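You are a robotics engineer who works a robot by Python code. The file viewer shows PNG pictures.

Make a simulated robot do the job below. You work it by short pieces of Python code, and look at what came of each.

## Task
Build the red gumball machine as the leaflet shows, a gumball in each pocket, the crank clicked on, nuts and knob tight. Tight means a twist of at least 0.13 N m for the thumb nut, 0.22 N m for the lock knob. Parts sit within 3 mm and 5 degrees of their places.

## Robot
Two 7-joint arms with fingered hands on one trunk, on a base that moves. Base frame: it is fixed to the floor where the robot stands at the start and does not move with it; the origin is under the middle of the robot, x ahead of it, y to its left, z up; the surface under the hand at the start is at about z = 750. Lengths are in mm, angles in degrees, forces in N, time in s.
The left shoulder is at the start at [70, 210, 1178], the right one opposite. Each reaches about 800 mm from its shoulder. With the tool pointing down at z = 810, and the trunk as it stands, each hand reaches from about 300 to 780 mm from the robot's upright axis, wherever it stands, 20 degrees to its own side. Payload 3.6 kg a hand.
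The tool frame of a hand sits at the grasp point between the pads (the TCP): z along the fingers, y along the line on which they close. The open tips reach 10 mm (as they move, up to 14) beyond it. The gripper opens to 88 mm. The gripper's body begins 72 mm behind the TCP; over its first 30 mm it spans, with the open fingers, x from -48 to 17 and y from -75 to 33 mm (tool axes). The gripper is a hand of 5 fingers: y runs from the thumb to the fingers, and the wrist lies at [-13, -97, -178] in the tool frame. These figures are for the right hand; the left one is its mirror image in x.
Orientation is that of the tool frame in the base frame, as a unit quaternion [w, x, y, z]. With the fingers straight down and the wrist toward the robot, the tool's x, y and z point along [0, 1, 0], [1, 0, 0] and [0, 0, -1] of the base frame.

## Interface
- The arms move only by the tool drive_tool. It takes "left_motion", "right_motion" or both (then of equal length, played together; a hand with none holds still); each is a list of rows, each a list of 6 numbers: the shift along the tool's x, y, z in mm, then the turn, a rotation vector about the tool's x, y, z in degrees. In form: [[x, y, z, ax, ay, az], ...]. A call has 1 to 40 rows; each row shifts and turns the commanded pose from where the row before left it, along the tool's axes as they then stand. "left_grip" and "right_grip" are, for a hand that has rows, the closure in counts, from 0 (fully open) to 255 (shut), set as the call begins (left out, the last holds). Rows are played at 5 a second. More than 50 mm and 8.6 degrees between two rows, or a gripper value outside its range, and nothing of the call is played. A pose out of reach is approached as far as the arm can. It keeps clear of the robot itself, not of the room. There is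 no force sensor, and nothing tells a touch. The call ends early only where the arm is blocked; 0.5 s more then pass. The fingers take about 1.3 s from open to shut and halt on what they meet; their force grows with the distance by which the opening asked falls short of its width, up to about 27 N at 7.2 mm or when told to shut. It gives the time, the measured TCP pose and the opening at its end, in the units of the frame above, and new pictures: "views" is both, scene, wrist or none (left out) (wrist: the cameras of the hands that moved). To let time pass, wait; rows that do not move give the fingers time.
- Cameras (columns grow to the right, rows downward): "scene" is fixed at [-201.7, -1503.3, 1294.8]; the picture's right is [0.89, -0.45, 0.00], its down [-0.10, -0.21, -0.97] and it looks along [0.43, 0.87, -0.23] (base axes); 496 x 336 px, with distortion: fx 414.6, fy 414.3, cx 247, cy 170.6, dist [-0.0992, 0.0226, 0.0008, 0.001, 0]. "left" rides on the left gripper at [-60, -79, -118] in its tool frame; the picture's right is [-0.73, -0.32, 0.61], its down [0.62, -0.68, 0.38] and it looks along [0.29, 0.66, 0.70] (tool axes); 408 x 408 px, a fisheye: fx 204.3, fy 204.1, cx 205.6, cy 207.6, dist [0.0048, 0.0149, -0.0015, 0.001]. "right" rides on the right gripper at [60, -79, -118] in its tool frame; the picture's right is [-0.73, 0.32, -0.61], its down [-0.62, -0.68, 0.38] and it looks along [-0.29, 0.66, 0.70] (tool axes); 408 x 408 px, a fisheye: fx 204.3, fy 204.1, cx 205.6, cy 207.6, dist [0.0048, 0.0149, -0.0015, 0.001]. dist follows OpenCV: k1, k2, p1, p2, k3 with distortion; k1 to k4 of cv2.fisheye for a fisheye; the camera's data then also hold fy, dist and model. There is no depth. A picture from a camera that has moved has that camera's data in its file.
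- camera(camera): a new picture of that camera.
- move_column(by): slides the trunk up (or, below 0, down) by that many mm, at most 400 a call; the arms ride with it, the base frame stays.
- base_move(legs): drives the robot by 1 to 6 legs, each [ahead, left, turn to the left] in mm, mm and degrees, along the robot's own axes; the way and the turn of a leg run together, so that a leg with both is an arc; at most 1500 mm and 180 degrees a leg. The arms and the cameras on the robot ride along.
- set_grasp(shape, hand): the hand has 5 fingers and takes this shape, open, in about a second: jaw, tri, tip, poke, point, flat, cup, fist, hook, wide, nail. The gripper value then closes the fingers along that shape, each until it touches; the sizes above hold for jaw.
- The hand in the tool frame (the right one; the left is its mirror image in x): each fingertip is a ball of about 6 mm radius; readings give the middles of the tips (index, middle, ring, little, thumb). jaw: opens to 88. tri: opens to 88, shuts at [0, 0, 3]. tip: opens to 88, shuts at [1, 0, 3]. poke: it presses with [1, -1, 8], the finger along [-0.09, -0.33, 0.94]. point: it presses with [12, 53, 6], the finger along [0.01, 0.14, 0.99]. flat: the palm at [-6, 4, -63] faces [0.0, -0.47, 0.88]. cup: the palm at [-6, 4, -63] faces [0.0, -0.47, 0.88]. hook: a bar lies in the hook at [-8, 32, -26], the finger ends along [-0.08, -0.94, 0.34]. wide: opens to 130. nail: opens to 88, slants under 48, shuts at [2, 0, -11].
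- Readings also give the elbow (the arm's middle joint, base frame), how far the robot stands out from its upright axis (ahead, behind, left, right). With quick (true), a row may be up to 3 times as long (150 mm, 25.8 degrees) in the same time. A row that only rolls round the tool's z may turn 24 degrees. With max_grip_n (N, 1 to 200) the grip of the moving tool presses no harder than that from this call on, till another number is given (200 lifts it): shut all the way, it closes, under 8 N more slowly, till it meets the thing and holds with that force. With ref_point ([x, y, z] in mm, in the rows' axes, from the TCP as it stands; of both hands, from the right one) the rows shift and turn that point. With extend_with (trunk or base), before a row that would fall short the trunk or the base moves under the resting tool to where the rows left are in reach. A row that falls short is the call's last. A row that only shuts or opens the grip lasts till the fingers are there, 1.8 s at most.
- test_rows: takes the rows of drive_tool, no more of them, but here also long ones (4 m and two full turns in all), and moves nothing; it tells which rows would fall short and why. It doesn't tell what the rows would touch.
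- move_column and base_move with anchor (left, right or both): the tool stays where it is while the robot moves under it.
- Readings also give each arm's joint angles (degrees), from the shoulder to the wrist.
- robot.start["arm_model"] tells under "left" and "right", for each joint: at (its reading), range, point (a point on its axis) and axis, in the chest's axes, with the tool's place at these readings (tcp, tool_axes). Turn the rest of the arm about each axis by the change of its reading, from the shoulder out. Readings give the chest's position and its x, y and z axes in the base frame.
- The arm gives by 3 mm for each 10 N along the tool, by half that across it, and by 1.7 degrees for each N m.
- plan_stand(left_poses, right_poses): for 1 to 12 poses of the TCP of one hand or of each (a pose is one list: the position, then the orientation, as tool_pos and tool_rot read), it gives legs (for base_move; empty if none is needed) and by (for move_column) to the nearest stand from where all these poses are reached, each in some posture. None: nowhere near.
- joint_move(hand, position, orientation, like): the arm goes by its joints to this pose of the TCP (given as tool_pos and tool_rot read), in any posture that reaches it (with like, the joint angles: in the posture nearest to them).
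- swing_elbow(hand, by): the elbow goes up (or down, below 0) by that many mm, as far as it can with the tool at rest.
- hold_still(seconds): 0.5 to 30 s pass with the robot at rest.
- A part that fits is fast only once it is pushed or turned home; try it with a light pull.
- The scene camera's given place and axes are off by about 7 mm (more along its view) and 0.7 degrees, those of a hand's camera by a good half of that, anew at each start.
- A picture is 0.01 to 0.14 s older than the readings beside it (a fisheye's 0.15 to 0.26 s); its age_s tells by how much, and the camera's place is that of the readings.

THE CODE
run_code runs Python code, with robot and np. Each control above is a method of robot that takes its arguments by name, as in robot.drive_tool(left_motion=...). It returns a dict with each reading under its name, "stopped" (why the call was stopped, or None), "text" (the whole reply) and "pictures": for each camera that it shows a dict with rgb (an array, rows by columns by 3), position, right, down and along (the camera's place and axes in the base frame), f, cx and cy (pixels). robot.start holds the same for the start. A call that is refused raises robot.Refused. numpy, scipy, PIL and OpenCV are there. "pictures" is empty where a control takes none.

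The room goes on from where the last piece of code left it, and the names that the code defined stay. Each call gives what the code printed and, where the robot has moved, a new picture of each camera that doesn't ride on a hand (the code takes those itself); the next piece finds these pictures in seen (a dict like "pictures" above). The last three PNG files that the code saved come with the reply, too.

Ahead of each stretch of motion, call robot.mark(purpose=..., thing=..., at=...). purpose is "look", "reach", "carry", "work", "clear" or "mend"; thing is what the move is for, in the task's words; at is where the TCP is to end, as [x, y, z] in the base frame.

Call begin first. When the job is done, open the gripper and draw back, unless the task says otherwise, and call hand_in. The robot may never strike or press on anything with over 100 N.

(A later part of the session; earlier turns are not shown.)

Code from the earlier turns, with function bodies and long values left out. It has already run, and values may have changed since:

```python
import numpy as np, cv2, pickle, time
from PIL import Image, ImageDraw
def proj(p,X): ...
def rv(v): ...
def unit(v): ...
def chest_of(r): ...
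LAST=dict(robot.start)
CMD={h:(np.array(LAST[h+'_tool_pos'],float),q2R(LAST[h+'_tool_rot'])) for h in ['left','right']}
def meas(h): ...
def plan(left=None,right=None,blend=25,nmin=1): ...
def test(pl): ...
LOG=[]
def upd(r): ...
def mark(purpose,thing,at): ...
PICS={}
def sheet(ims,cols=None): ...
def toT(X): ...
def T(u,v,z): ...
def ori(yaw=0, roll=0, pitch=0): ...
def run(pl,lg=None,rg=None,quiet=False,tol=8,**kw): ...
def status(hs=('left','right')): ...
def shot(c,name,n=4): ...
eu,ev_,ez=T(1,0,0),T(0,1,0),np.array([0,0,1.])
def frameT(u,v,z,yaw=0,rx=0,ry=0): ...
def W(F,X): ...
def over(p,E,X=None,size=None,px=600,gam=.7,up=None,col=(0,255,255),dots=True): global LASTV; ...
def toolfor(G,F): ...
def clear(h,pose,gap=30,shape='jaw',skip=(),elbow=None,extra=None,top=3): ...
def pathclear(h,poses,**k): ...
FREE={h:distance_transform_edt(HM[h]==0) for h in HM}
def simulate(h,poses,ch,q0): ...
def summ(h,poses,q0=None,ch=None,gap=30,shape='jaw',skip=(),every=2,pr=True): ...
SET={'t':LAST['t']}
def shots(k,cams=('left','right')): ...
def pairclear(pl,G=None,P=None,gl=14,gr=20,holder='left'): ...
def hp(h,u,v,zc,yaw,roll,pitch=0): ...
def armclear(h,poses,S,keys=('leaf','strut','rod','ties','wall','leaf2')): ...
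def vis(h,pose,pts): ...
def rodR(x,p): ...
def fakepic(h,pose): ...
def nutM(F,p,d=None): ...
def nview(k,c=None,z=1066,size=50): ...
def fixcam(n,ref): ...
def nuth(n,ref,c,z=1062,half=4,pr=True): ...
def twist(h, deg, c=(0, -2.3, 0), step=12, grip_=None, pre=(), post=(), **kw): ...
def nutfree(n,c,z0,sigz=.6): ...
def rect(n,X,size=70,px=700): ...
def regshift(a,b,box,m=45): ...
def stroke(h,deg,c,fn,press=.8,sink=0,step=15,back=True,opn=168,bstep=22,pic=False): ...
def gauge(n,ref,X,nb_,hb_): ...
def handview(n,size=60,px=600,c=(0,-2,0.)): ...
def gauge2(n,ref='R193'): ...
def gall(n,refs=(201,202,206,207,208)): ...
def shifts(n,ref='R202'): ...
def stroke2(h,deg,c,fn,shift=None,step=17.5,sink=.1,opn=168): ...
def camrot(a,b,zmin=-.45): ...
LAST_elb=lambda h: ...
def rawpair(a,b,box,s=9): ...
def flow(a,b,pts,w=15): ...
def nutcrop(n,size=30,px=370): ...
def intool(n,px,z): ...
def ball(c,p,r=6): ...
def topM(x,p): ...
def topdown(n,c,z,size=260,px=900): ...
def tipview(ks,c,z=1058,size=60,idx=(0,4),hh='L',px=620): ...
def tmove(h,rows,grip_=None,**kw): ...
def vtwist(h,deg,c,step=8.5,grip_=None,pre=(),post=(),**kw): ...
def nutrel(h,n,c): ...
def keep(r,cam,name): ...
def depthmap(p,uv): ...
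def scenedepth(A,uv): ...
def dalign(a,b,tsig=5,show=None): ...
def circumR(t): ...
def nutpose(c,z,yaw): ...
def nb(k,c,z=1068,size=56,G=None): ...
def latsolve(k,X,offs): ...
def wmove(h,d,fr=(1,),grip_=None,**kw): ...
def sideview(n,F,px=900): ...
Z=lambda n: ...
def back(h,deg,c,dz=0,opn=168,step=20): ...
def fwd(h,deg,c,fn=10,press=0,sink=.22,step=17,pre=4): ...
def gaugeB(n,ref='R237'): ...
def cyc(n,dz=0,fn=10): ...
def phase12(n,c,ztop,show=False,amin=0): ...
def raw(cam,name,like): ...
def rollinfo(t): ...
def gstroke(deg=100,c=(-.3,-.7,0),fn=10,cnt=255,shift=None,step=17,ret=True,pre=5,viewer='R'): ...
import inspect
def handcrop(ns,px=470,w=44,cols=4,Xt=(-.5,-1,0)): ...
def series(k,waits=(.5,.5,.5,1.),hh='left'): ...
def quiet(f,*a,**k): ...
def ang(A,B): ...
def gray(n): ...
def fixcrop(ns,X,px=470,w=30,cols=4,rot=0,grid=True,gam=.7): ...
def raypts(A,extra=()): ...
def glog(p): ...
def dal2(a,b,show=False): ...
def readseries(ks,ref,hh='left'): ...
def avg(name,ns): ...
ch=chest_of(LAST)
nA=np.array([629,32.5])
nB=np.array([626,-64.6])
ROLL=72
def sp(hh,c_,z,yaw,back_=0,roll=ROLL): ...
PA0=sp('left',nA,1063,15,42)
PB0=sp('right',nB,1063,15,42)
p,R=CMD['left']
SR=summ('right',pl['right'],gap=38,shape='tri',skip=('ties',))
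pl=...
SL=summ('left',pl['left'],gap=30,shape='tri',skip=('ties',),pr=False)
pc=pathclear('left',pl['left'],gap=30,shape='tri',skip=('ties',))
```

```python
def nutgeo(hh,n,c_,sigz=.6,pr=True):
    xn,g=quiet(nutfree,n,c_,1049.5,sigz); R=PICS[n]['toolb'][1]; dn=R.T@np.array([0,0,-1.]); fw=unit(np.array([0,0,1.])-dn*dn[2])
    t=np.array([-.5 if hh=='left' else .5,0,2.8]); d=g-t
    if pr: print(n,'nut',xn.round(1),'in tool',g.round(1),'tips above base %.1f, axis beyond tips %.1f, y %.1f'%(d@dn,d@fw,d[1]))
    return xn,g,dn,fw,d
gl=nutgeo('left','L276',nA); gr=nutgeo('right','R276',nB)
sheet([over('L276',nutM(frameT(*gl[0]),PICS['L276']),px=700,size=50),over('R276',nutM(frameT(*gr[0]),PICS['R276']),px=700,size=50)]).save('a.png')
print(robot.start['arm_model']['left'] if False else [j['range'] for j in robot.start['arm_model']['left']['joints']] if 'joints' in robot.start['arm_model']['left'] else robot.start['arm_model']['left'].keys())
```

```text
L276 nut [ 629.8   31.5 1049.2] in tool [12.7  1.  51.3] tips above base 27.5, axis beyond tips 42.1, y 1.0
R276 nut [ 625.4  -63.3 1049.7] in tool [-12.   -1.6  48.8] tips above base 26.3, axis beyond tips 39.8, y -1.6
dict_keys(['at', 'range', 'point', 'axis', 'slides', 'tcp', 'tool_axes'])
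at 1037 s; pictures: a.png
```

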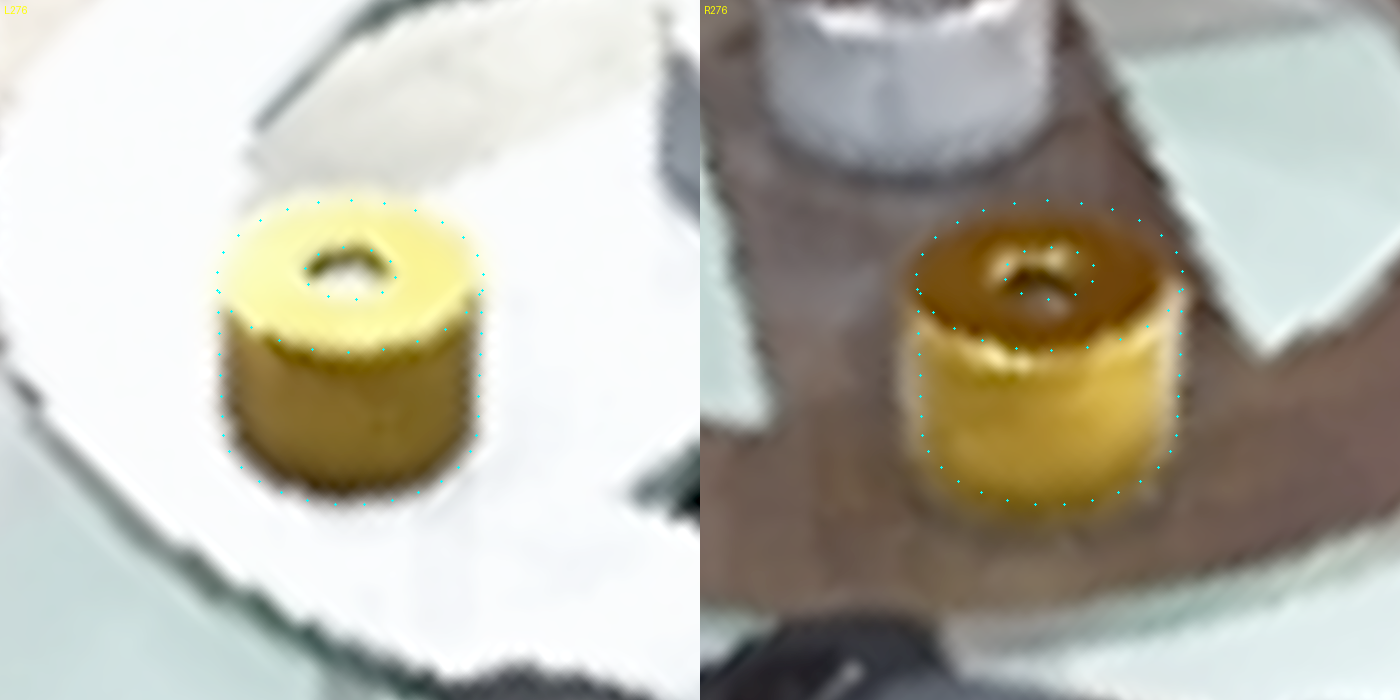

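```python
def both(lrows,rrows,lg=None,rg=None,**kw):
    a=dict(left_motion=[list(map(float,r)) for r in lrows],right_motion=[list(map(float,r)) for r in rrows])
    if lg is not None: a['left_grip']=int(lg)
    if rg is not None: a['right_grip']=int(rg)
    r=upd(robot.drive_tool(**a,**kw))
    for hh,rows in (('left',lrows),('right',rrows)):
        p,R=CMD[hh]
        for w in rows: p=p+R@np.array(w[:3],float); R=R@rv(w[3:])
        CMD[hh]=(p,R)
    status(); return r
def togo(G,above=8.5,beyond=0,y=0):
    xn,g,dn,fw,d=G; return dn*(d@dn-above)+fw*(d@fw-beyond)+np.array([0,d[1]-y,0])
dl,dr=togo(gl,9.5,1.5),togo(gr,9.5,1.5); fr=np.array([.08,.17,.23,.23,.17,.09,.03])
mark('reach','thumb nut',CMD['left'][0]+CMD['left'][1]@dl)
both([[*(dl*f),0,0,0] for f in fr],[[*(dr*f),0,0,0] for f in fr],165,165)
shots(277); gl=nutgeo('left','L277',gl[0][:2]); gr=nutgeo('right','R277',gr[0][:2])
def tipv(k,cA=nA,cB=nB,px=700,size=55,name='a.png'):
    ims=[]
    for n in ('L%s'%k,'R%s'%k):
        p=PICS[n]
        for L_,c_ in (('L',cA),('R',cB)):
            o=PICS[L_+str(k)]; cs=[ball(W(o['toolb'],np.array(t,float)),p) for t in np.array(o['tips'])[[0,4]]]
            ims.append(over(n,cs+nutM(frameT(*c_,1049.5),p),X=T(*c_,1057),px=px,size=size,gam=.8,up=ez))
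    sheet(ims,2).save(name)
tipv(277,gl[0][:2],gr[0][:2])
```

```text
left T [ 629.316   34.509 1058.2  ] errT [-0.024 -0.395 -0.669] rerr [ 0.083 -0.199  0.244] gap 30.7 
   q [-3.6, 50.8, -35.4, 111.8, -39.5, -3.7, 156.6] elbowT [ 261.698  340.578 1191.6  ]
right T [ 626.019  -67.968 1060.7  ] errT [0.393 1.315 0.372] rerr [-0.272  0.229 -0.392] gap 31.9 
   q [60.3, 40.0, -107.3, 97.8, 72.4, 16.2, 66.4] elbowT [ 467.519 -482.008 1264.9  ]
t 1038.7 chestT [ 185.272  -93.933 1398.7  ] stopped None
L277 nut [ 629.6   32.1 1049.1] in tool [8.  0.4 5.5] tips above base 8.9, axis beyond tips -0.1, y 0.4
R277 nut [ 625.5  -63.2 1049.4] in tool [-9.1  0.2  7.6] tips above base 10.6, axis beyond tips 1.5, y 0.2
at 1039 s; pictures: scene, a.png
```

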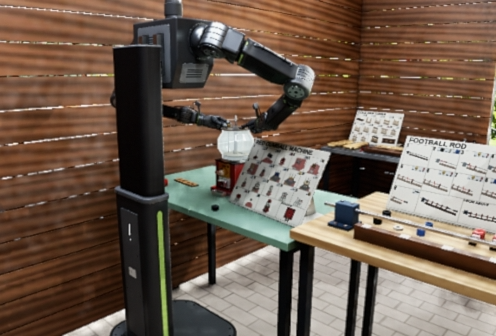

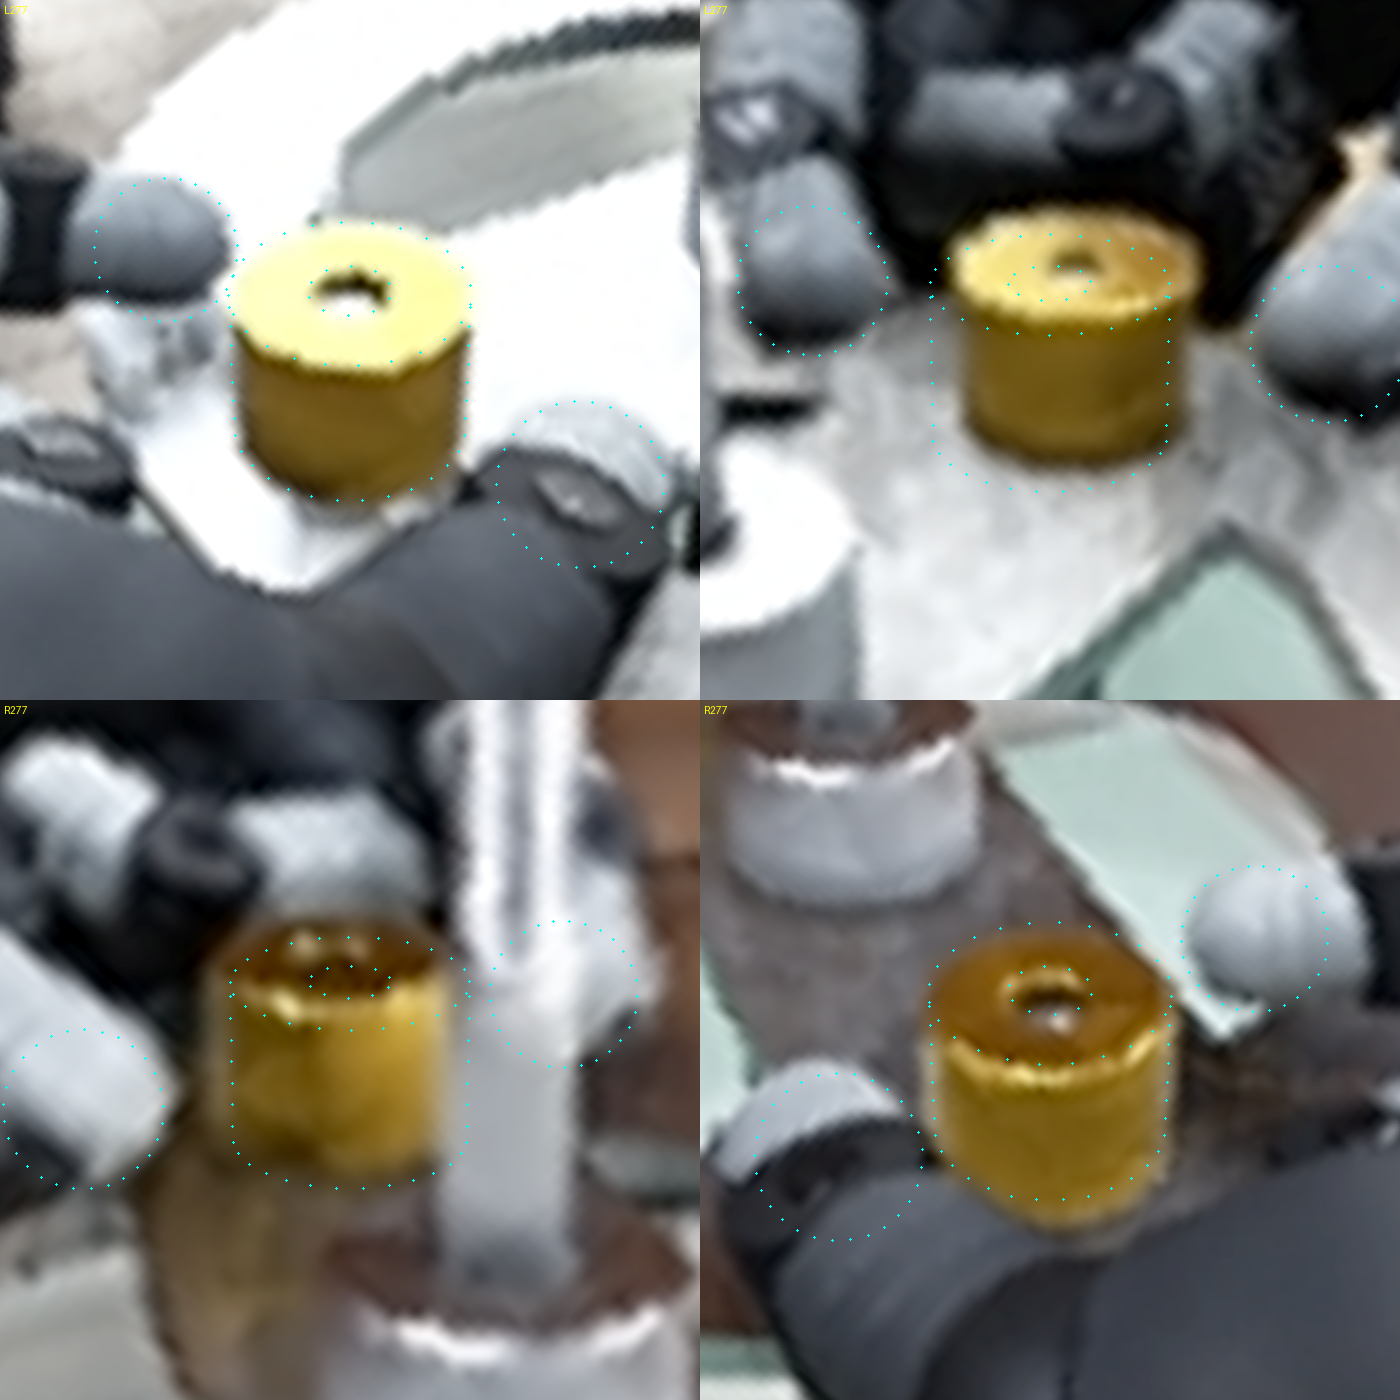

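```python
dl=gl[2]*1.2+np.array([0,0.4,0]); dr=gr[2]*2.3+gr[3]*-0.7+np.array([0,-1,0])
both([[*dl,0,0,0]],[[*dr,0,0,0]]); shots(278)
gl=nutgeo('left','L278',gl[0][:2]); gr=nutgeo('right','R278',gr[0][:2])
mark('work','thumb nut',CMD['left'][0])
tmove('left',Z(8),214,max_grip_n=7); shots(279); print(LAST['left_finger_gap'],PICS['L279']['tips'][0],PICS['L279']['tips'][4])
readseries(['279'],'278'); tipv(279,gl[0][:2],gr[0][:2])
```

```text
left T [ 629.273   35.586 1058.6  ] errT [-0.449  0.578  0.931] rerr [ 0.083 -0.199  0.244] gap 30.7 
   q [-3.5, 50.7, -35.5, 111.6, -39.5, -3.6, 156.6] elbowT [ 261.698  340.578 1191.6  ]
right T [ 626.479  -68.767 1057.8  ] errT [ 1.625  1.436 -0.225] rerr [-0.227  0.18  -0.31 ] gap 32.6 
   q [60.3, 39.8, -107.7, 97.4, 71.9, 16.8, 67.0] elbowT [ 468.98  -479.979 1266.2  ]
t 1039.7 chestT [ 185.366  -93.966 1398.7  ] stopped None
L278 nut [ 629.1   33.2 1049.4] in tool [7.3 0.2 4.9] tips above base 8.1, axis beyond tips -0.4, y 0.2
R278 nut [ 624.8  -63.2 1049.5] in tool [-6.1  0.1  8.3] tips above base 8.0, axis beyond tips 3.1, y 0.1
left eul [ 14.6 -72.   -0.7] err tool [ 0.7 -0.6 -0. ] rot [-0.3   0.03  0.13] gap 17.0 t 1042.8 [ -4.  50. -35. 112. -40.  -4. 157.] 
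   tips [[-0.1, 10.8, 2.7], [7.3, -1.2, -49.4], [0.3, -13.6, 2.3]]
17.0 [-0.1, 10.8, 2.7] [0.3, -13.6, 2.3]
279 t -1.0 yaw 0.026(0.003) other 0.004 -> 0.013 Nm rot tool [-0.02  0.01] TCP [0.67 0.31 0.11] other [0.06 0.16 0.  ] | nut [-6.6 -1.5] R 13.9 V 58 thumb -30
at 1043 s; pictures: scene, a.png
```

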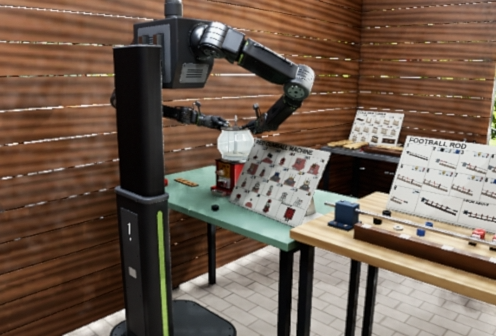

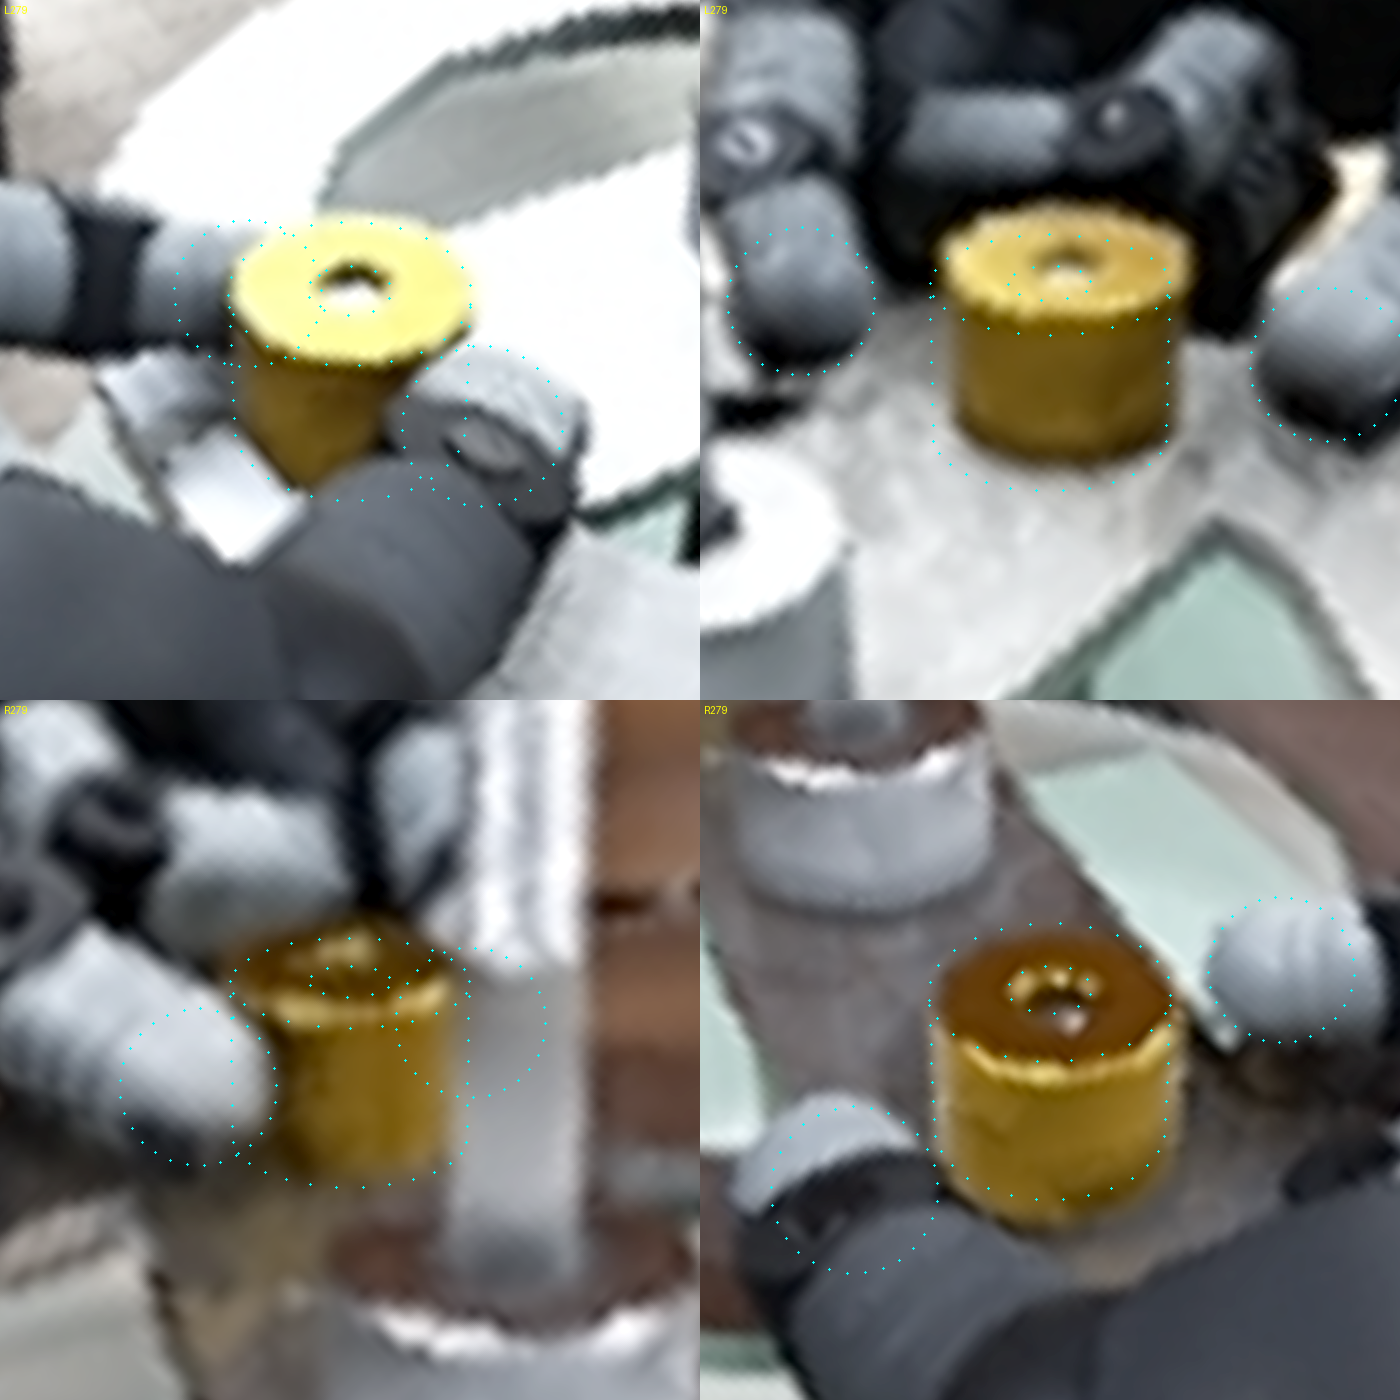

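```python
tmove('left',Z(4),max_grip_n=11); shots(280); print(LAST['left_finger_gap'],PICS['L280']['tips'][0],PICS['L280']['tips'][4]); readseries(['280'],'278')
t=np.array(PICS['L280']['tips']); ok=np.linalg.norm(t[0]-t[4])>20.5
if ok:
    CA=gl[1].copy(); vtwist('left',16,CA,5.4); ks=series(281,(.5,.5,.5)); readseries(ks,ks[-1])
    for n in ks: print(PICS['L'+n]['tips'][0],PICS['L'+n]['tips'][4])
    print(LAST['left_finger_gap'])
    fixcrop(['L279','L280']+['L'+n for n in ks],W(PICS['L279']['toolb'],np.array([0,-1,2.])),600,32,3).save('a.png')
```

```text
left eul [ 14.6 -72.   -0.7] err tool [ 1.  -0.5 -0.9] rot [-0.3   0.03  0.13] gap 15.9 t 1044.7 [ -4.  51. -35. 112. -40.  -4. 157.] 
   tips [[-0.4, 11.9, 3.8], [7.3, -2.6, -45.9], [-0.2, -15.1, 2.4]]
14.4 [-0.1, 10.0, 3.1] [-0.2, -15.1, 2.4]
280 t -1.0 yaw 0.024(0.002) other 0.006 -> 0.011 Nm rot tool [-0.02  0.01] TCP [ 0.31  0.41 -0.09] other [ 0.07 -0.02 -0.21] | nut [-6.6 -2.5] R 14.1 V 58 thumb -27
left eul [ -0.8 -72.    0.1] err tool [ 1.4 -1.  -0.6] rot [-0.08  0.02 -0.05] gap 17.0 t 1046.6 [ 10.  55. -45. 102. -28.  15. 150.] 
   tips [[0.0, 12.3, 2.9], [7.1, -3.4, -43.8], [-0.8, -14.6, 2.4]]
281a t 0.0 yaw -0.142(0.003) other -0.006 -> -0.080 Nm rot tool [ 0.2  -0.19] TCP [-0.44  0.34  0.47] other [0.03 0.13 0.28] | nut [-8.3 -0.9] R 15.6 V 66 thumb -29
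281b t 0.5 yaw 0.039(0.002) other -0.011 -> 0.029 Nm rot tool [-0.07  0.03] TCP [-0.16  0.16  0.35] other [-0.03 -0.07  0.22] | nut [-11.3  -1.4] R 17.7 V 67 thumb -41
281c t 1.0 yaw 0.013(0.002) other 0.000 -> 0.007 Nm rot tool [-0.02 -0.  ] TCP [-0.11  0.01 -0.16] other [-0.02 -0.1  -0.06] | nut [-9.3 -1.9] R 16.1 V 60 thumb -37
[0.0, 12.3, 2.9] [-0.8, -14.6, 2.4]
[0.0, 12.3, 2.9] [0.3, -14.8, 1.5]
[-1.2, 12.0, 3.2] [0.3, -14.8, 1.5]
[-0.6, 11.8, 2.6] [-1.7, -15.3, 1.9]
15.6
at 1048 s; pictures: scene, a.png
```

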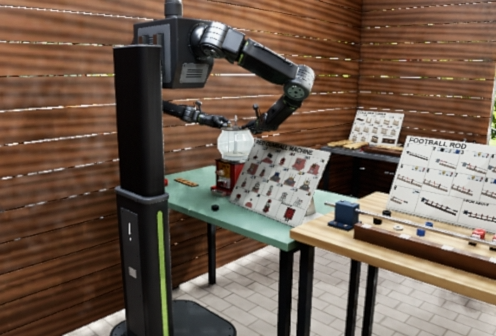

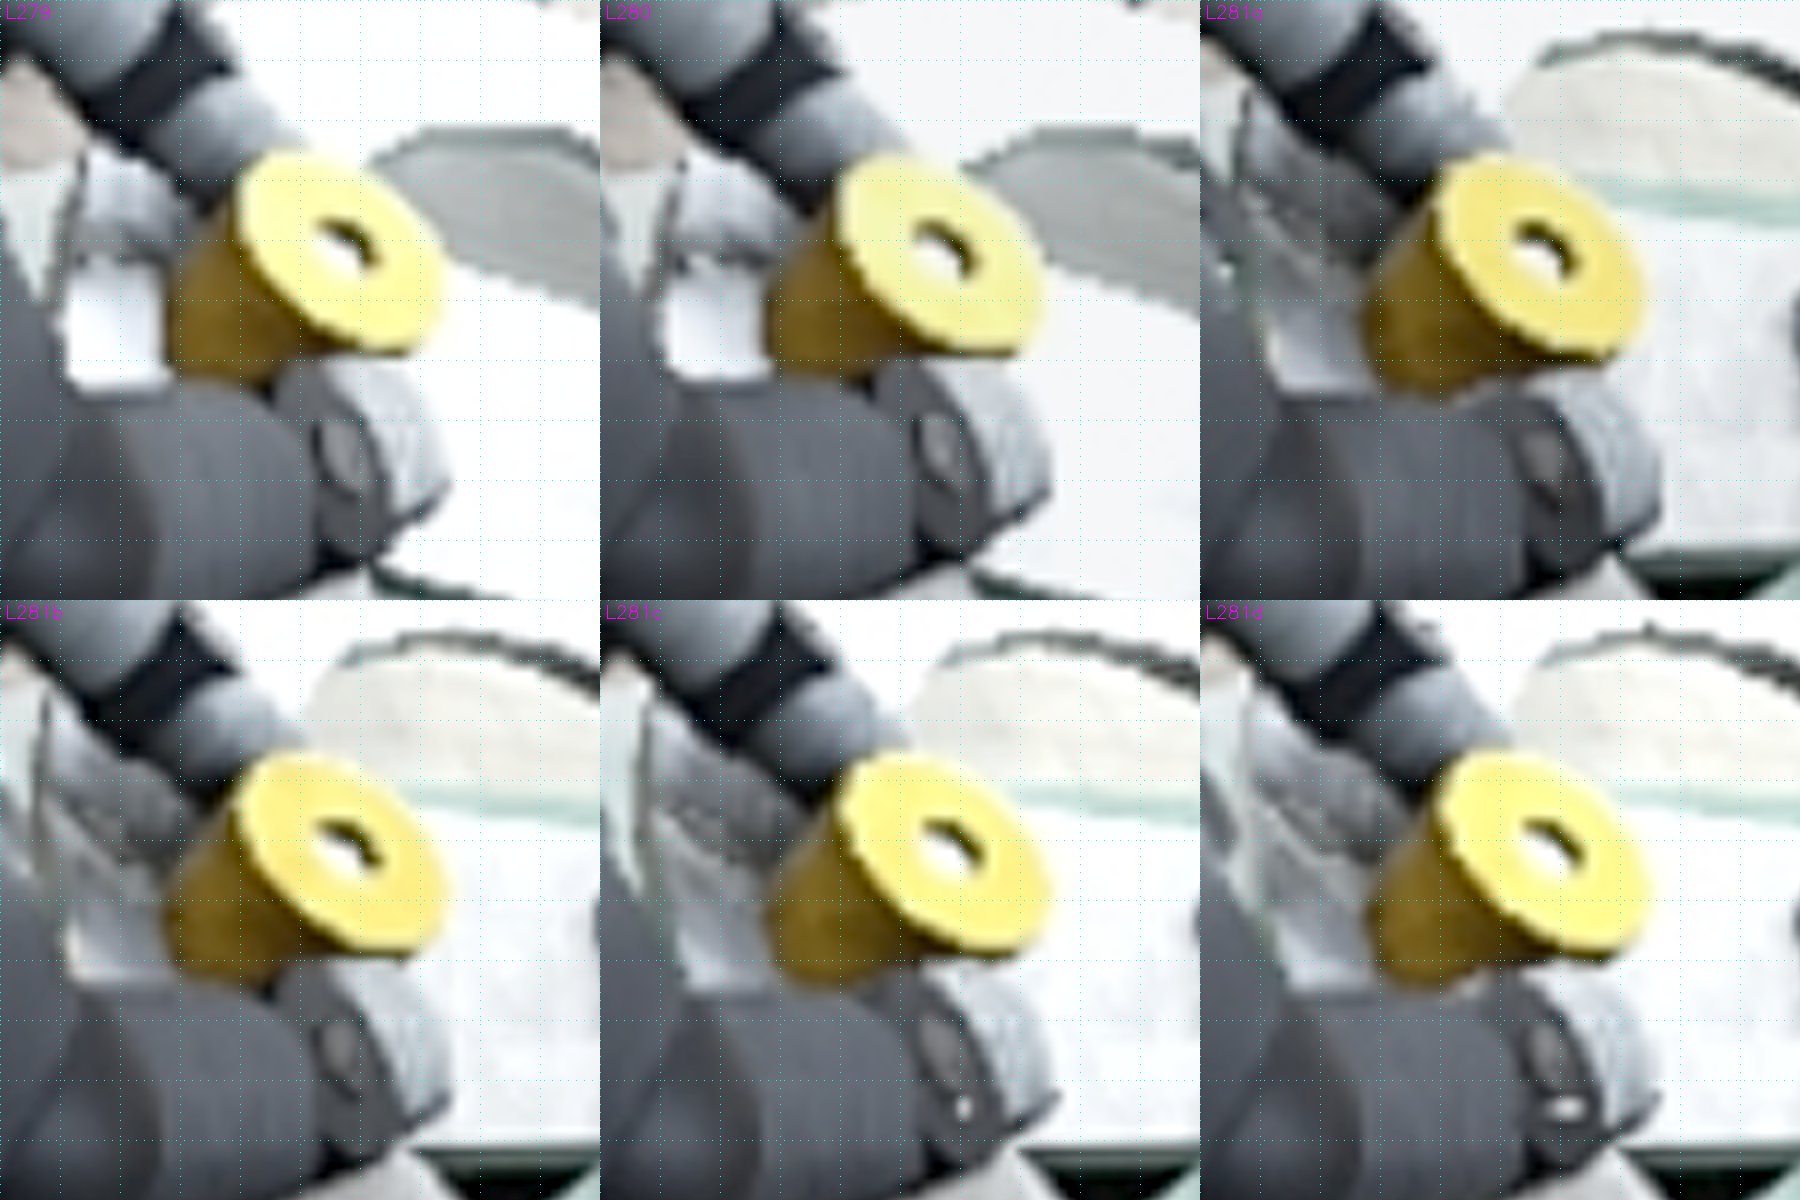

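```python
tmove('left',Z(4),227,max_grip_n=15); shots(282); print(LAST['left_finger_gap'],PICS['L282']['tips'][0],PICS['L282']['tips'][4]); readseries(['282'],'281d')
t=np.array(PICS['L282']['tips']); ok=np.linalg.norm(t[0]-t[4])>20.5
if ok:
    vtwist('left',14,CA,4.7); ks=series(283,(.5,.5,.5)); readseries(ks,ks[-1])
    for n in ks: print(PICS['L'+n]['tips'][0],PICS['L'+n]['tips'][4])
    print([l['left_finger_gap'] for l in LOG[-6:]])
    fixcrop(['L281d','L282']+['L'+n for n in ks],W(PICS['L281d']['toolb'],np.array([0,-1,2.])),600,32,3).save('a.png')
```

```text
left eul [ -0.6 -71.9   0.1] err tool [ 0.6 -0.   0.7] rot [-0.25  0.09 -0.13] gap 13.7 t 1050.2 [ 10.  55. -45. 103. -28.  15. 150.] 
   tips [[-0.1, 11.7, 3.5], [7.2, -1.5, -48.8], [0.2, -15.2, 2.2]]
13.6 [-0.1, 11.7, 3.5] [0.2, -15.2, 2.2]
282 t -1.0 yaw 0.001(0.002) other 0.003 -> -0.001 Nm rot tool [-0.   -0.04] TCP [-0.23  0.37 -0.31] other [ 0.31 -0.12 -0.64] | nut [-9.  -1.9] R 16.2 V 61 thumb -35
left eul [-15.  -71.9  -0.1] err tool [-0.4 -0.9  0.3] rot [-0.14  0.07 -0.  ] gap 12.5 t 1052.0 [ 22.  54. -53.  93. -31.  33. 152.] 
   tips [[0.0, 11.0, 3.5], [7.2, -1.5, -48.8], [-0.3, -14.2, 2.4]]
283a t 0.0 yaw 0.254(0.003) other 0.001 -> 0.149 Nm rot tool [-0.27  0.13] TCP [ 0.09 -0.17 -0.09] other [-0.02  0.05  0.07] | nut [-7.3 -1.5] R 14.5 V 60 thumb -29
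283b t 0.5 yaw -0.012(0.002) other -0.001 -> -0.007 Nm rot tool [0.02 0.  ] TCP [ 0.23 -0.18 -0.23] other [ 0.07 -0.05 -0.1 ] | nut [-6.4 -1.4] R 13.6 V 57 thumb -21
283c t 1.0 yaw -0.001(0.002) other 0.003 -> -0.003 Nm rot tool [ 0.   -0.01] TCP [ 0.14 -0.14 -0.24] other [-0.   -0.09 -0.21] | nut [-7.4 -2.1] R 14.6 V 59 thumb -30
[0.0, 11.0, 3.5] [-0.3, -14.2, 2.4]
[-0.8, 11.0, 2.7] [-1.5, -14.1, 2.1]
[-0.2, 10.6, 4.6] [0.0, -14.7, 2.4]
[0.0, 10.5, 3.6] [0.0, -14.7, 2.4]
[13.7, 13.6, 12.5, 12.4, 11.5, 13.1]
at 1054 s; pictures: scene, a.png
```

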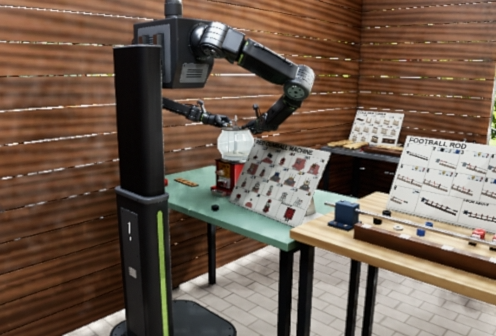

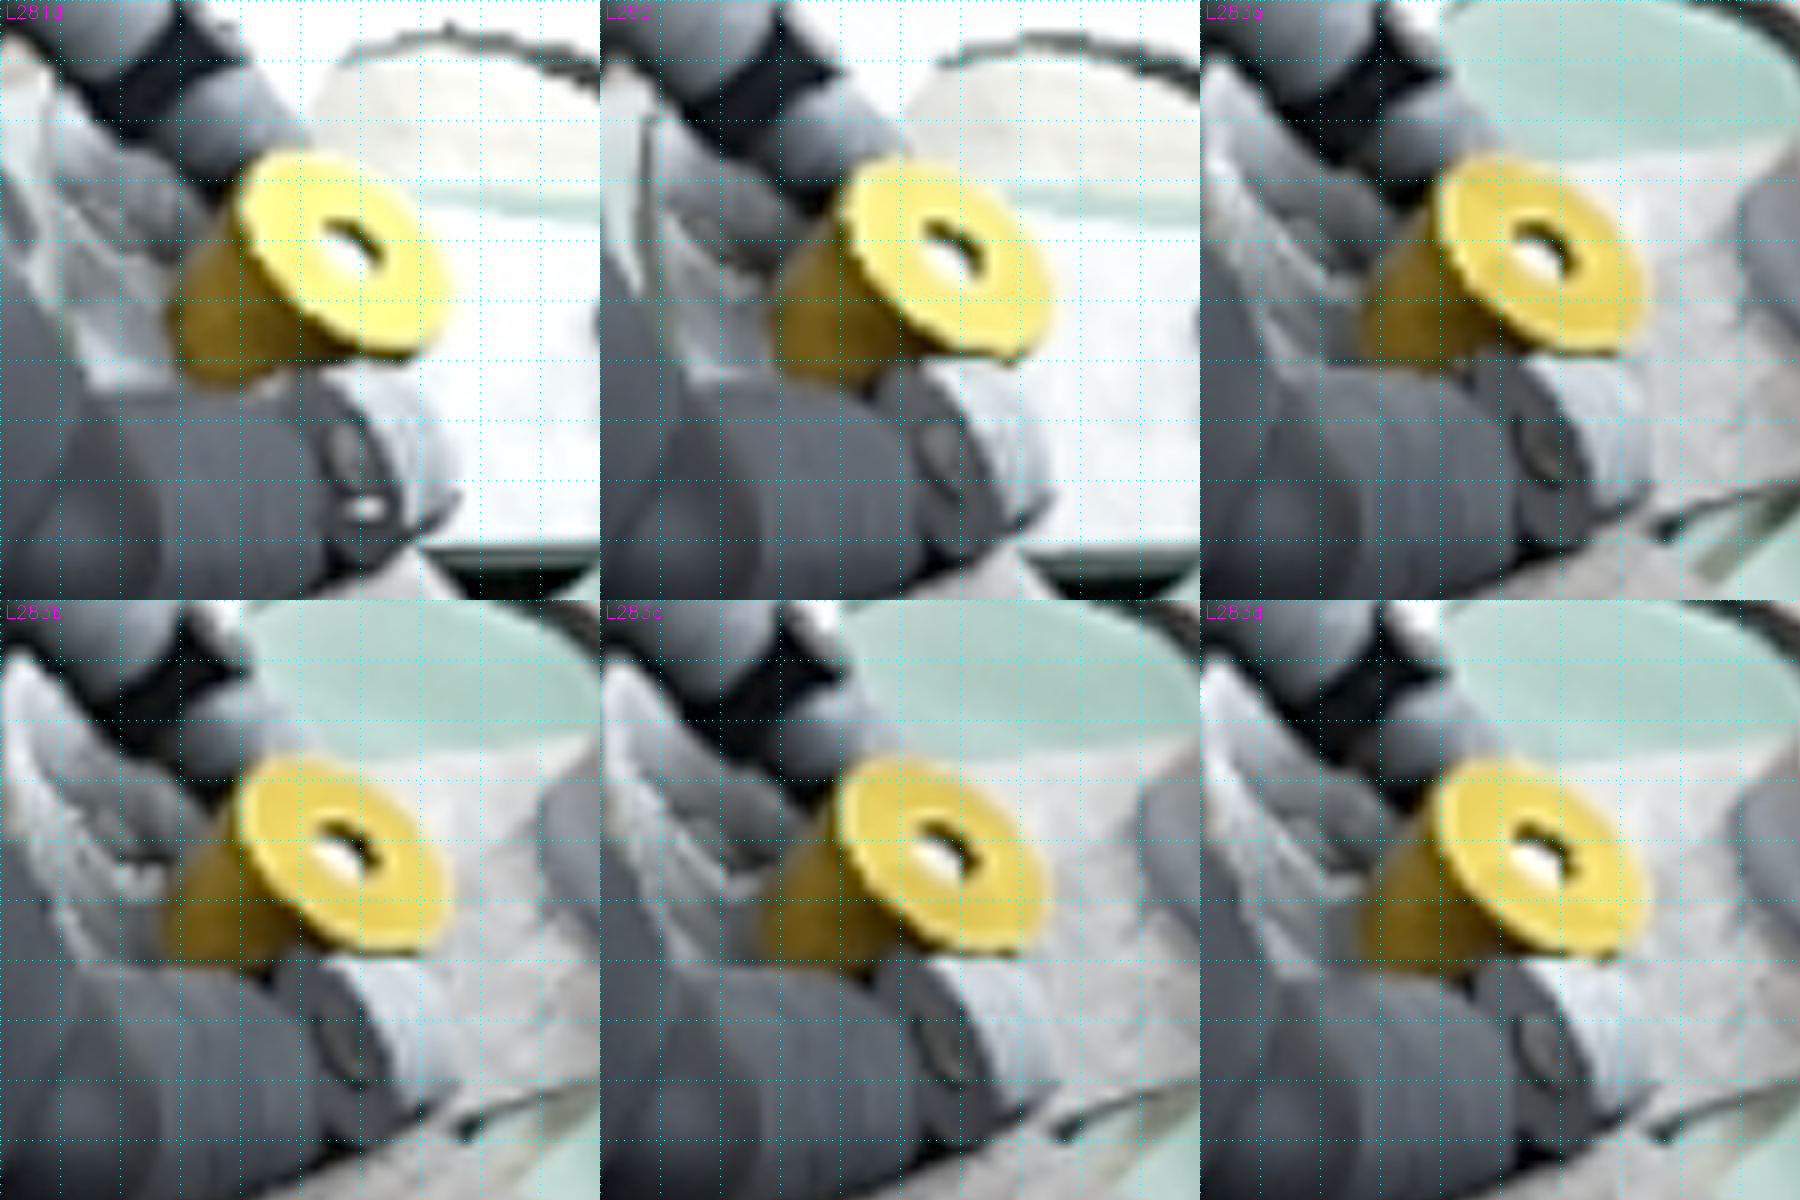

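```python
tmove('left',Z(1),170); shots(284); readseries(ks,'284')
for n in ['L277','L278','L279','L280','L281c','L281d','L282','L283b','L283c','L283d','L284']: print(n,phase12(n,(629.4,32.6),1062.7))
```

```text
left eul [-14.6 -72.    0.2] err tool [-0.5  0.1  0.1] rot [-0.12 -0.03 -0.12] gap 29.6 t 1055.2 [ 22.  54. -53.  93. -31.  33. 152.] 
   tips [[-0.5, 21.7, 4.5], [7.7, -4.3, -40.3], [-0.2, -22.2, 1.7]]
283a t 0.0 yaw 0.317(0.003) other 0.002 -> 0.185 Nm rot tool [-0.33  0.12] TCP [ 0.49  0.13 -0.88] other [ 0.21  0.21 -0.18] | nut [-7.3 -1.5] R 14.5 V 60 thumb -29
283b t 0.5 yaw 0.046(0.003) other -0.001 -> 0.027 Nm rot tool [-0.04 -0.  ] TCP [ 0.62  0.15 -0.84] other [ 0.3   0.12 -0.36] | nut [-6.4 -1.4] R 13.6 V 57 thumb -21
283c t 1.0 yaw 0.061(0.003) other 0.007 -> 0.032 Nm rot tool [-0.05 -0.02] TCP [ 0.53  0.17 -0.78] other [ 0.24  0.06 -0.46] | nut [-7.4 -2.1] R 14.6 V 59 thumb -30
283d t 1.5 yaw 0.061(0.003) other 0.001 -> 0.035 Nm rot tool [-0.06 -0.01] TCP [ 0.38  0.27 -0.51] other [ 0.2   0.17 -0.26] | nut [-7.4 -2.1] R 14.6 V 59 thumb -30
L277 (8.6, 0.015, 0.261, array([629.5,  32.5]))
L278 (9.2, 0.14, 0.169, array([629.4,  33.2]))
L279 (5.6, 0.135, 0.095, array([629.8,  32.5]))
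L280 (3.4, 0.058, 0.162, array([629.4,  33.4]))
L281c (2.8, 0.074, 0.209, array([628.9,  32.6]))
L281d (24.7, 0.075, 0.156, array([628.9,  32.7]))
L282 (19.3, 0.03, 0.121, array([628.8,  32.6]))
L283b (6.6, 0.089, 0.167, array([628.6,  33.7]))
L283c (4.5, 0.053, 0.104, array([628.5,  33.3]))
L283d (13.5, 0.078, 0.138, array([628.4,  33.7]))
L284 (10.9, 0.056, 0.232, array([630.3,  33.5]))
at 1056 s; pictures: scene
```

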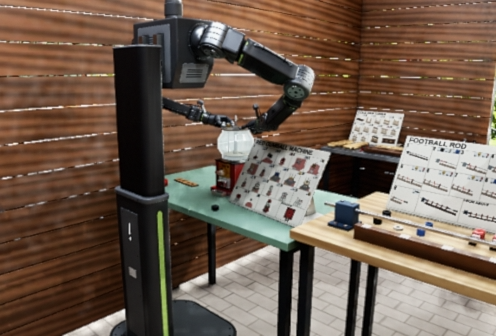

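```python
print(robot.start['arm_model']['left']['range'])
gl=nutgeo('left','L284',gl[0][:2]); CA=gl[1].copy()
vtwist('left',-30,CA,7.5)
def multi(k,n=6,cams=('left','right')):
    ks=[]
    for i in range(n):
        upd(robot.hold_still(seconds=.5)); nm='%d%s'%(k,'abcdefghij'[i]); ks.append(nm)
        for c_ in cams: shot(c_,c_[0].upper()+nm,2)
    SET['t']=LAST['t']
    for c_ in cams: L=c_[0].upper(); avg(L+'%dm'%k,[L+q for q in ks[1:]])
    return ks
ks=multi(285); gl=nutgeo('left','L285m',gl[0][:2])
sheet([rect('L285m',T(629.4,32.6,1057),30,620,up=ez) if 'up' in inspect.signature(rect).parameters else rect('L285m',T(629.4,32.6,1057),30,620),rect('L278',T(629.4,32.6,1057),30,620),rect('L284',T(629.4,32.6,1057),30,620)]).save('a.png') if False else None
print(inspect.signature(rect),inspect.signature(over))
sheet([over(n,[],X=T(629.4,32.6,1057),px=620,size=30,up=ez) for n in ('L285m','L285f','L278')]+[over(n,[],X=T(625.5,-63.5,1057),px=620,size=30,up=ez) for n in ('R285m','R285f','L285m')],3).save('a.png')
```

```text
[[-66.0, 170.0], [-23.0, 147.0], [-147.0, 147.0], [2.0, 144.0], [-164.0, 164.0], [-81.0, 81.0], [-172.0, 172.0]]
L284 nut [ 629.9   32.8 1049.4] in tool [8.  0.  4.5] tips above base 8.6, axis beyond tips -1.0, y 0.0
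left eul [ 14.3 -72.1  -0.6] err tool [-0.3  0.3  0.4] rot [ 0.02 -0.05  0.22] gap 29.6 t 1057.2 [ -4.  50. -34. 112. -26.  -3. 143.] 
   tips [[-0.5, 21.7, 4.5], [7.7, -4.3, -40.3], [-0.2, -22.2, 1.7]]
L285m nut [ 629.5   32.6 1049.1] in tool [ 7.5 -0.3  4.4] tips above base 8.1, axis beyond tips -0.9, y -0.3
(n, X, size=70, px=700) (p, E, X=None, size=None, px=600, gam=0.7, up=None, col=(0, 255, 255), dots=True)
at 1060 s; pictures: scene, a.png
```

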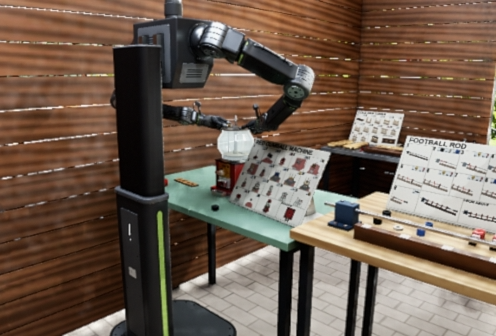

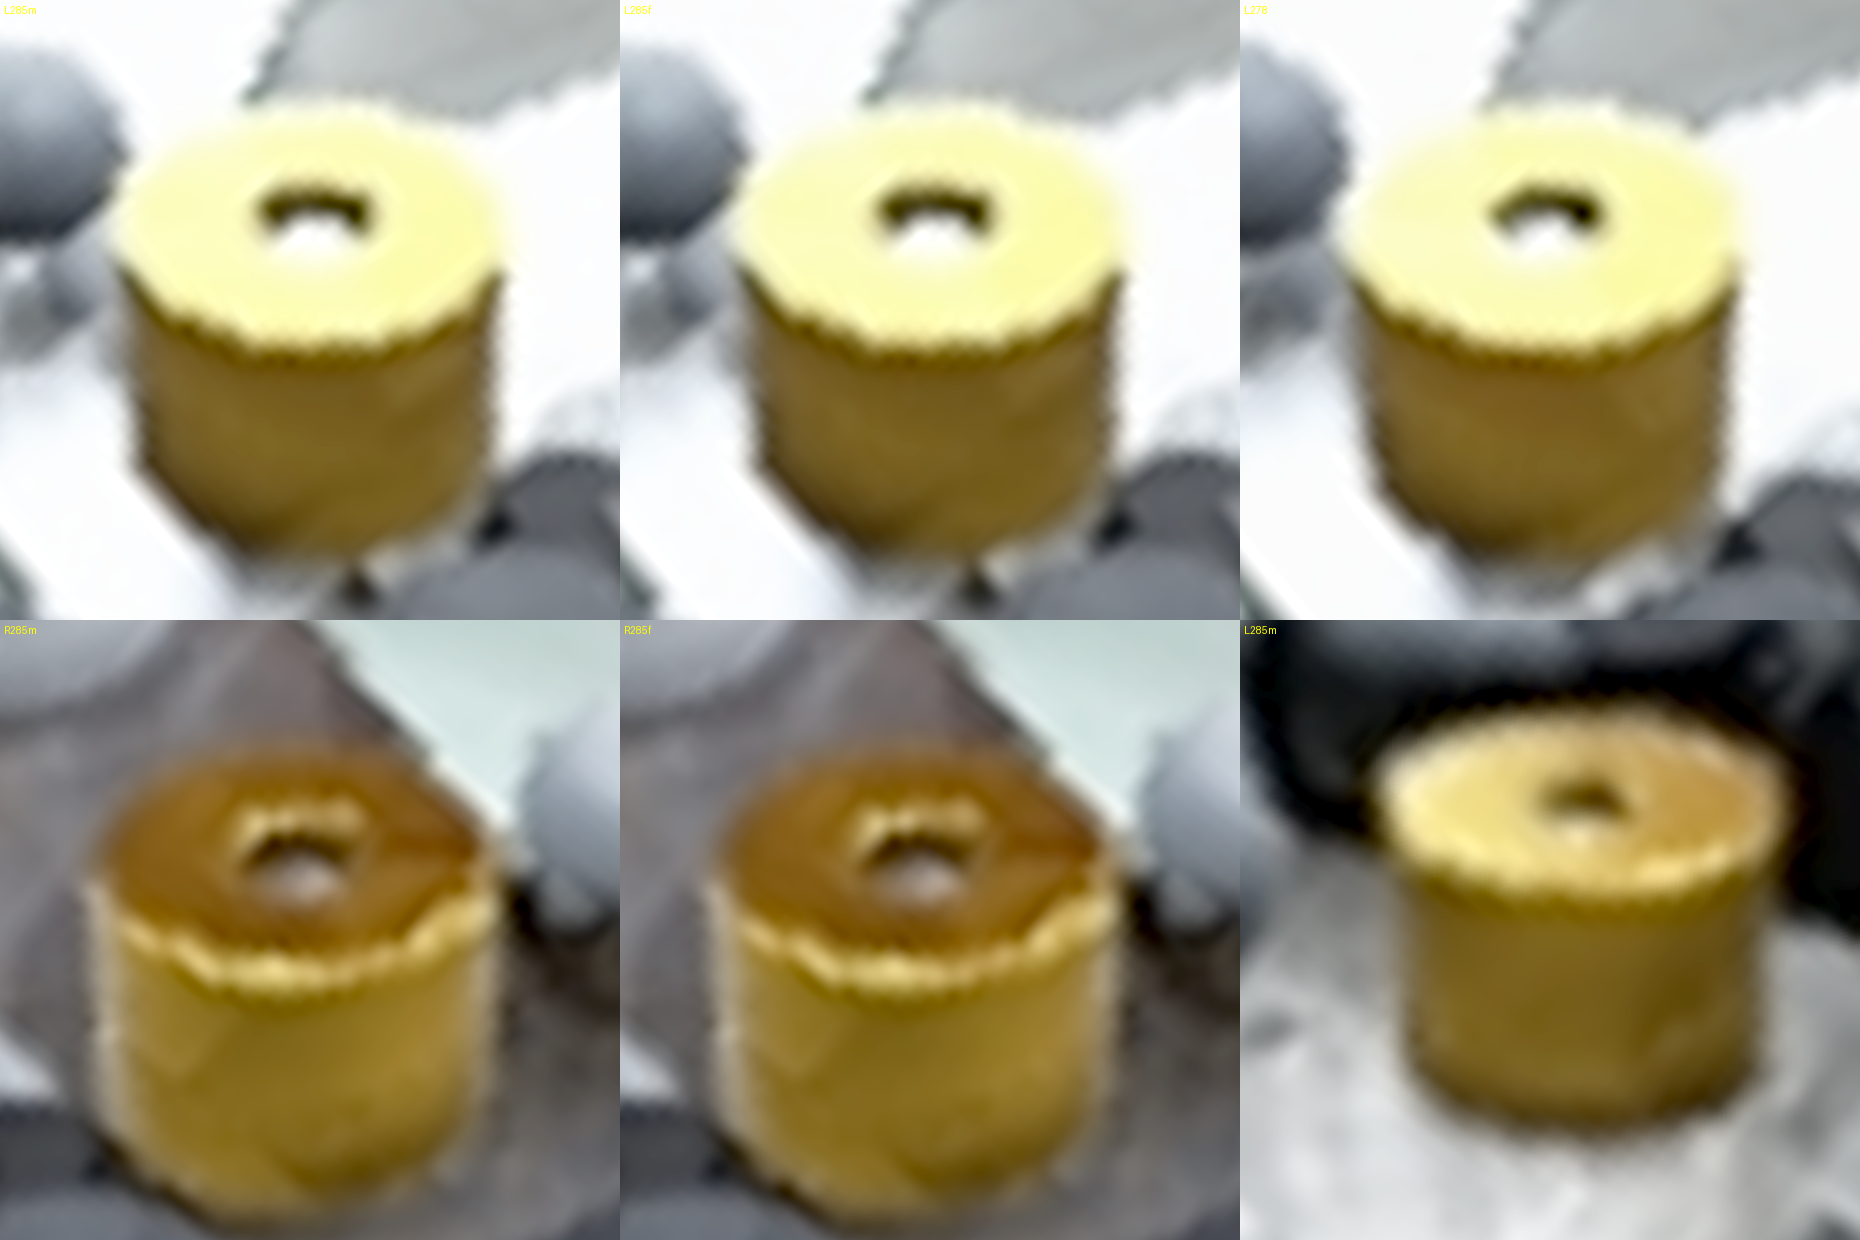

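```python
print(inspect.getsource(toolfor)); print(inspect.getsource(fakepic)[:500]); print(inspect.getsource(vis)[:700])
def camtool(hh,camT,R): return (T(*camT)-R@np.array([60. if hh=='right' else -60.,-79,-118]),R)
for yaw,pit,roll in ((15,6,0),(25,6,0),(10,0,0),(15,-6,0),(20,6,-6),(20,6,6)):
    P=camtool('right',(622,27,1168),ori(yaw,roll,pit)); fp=fakepic('right',P)
    uv=proj(fp,T(629.4,32.6,1062.8)[None])[0]
    d=min(pairclear({'left':[sp('left',nA,1057,y) for y in (15,0,-15,-30)],'right':[P]*4},gl=30,gr=32))
    print(yaw,pit,roll,toT(P[0]).round(0),uv.round(0),FREE['right'][int(min(uv[1],407)),int(max(uv[0],0))],clear('right',P,gap=32,shape='tip',top=3,skip=('ties',)),d,simulate('right',[P],chest_of(LAST),LAST['right_joint angles']).round(0))
```

```text
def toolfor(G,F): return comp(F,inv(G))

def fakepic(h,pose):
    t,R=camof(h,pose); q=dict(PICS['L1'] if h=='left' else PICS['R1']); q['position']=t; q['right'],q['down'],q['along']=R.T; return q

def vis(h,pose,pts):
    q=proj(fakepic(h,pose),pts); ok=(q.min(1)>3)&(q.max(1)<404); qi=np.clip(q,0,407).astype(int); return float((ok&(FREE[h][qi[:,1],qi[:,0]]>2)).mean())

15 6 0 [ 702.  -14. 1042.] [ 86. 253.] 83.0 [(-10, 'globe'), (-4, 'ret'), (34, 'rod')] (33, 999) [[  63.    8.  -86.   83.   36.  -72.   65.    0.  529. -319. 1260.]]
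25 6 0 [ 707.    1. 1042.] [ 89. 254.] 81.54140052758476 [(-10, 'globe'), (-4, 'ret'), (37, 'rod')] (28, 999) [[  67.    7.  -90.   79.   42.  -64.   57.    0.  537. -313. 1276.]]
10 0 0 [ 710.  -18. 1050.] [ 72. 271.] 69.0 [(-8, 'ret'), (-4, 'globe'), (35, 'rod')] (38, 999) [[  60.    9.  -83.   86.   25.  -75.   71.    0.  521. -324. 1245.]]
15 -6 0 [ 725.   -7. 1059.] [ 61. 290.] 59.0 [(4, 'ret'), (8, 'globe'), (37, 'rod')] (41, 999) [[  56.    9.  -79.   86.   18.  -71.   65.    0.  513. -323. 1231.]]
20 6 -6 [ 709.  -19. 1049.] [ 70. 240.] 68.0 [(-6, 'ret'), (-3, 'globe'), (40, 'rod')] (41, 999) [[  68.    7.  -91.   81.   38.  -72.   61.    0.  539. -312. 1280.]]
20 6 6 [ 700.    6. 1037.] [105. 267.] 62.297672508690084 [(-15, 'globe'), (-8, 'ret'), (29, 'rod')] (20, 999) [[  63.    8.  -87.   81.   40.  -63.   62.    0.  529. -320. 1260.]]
at 1060 s; pictures: none, as the robot has not moved
```

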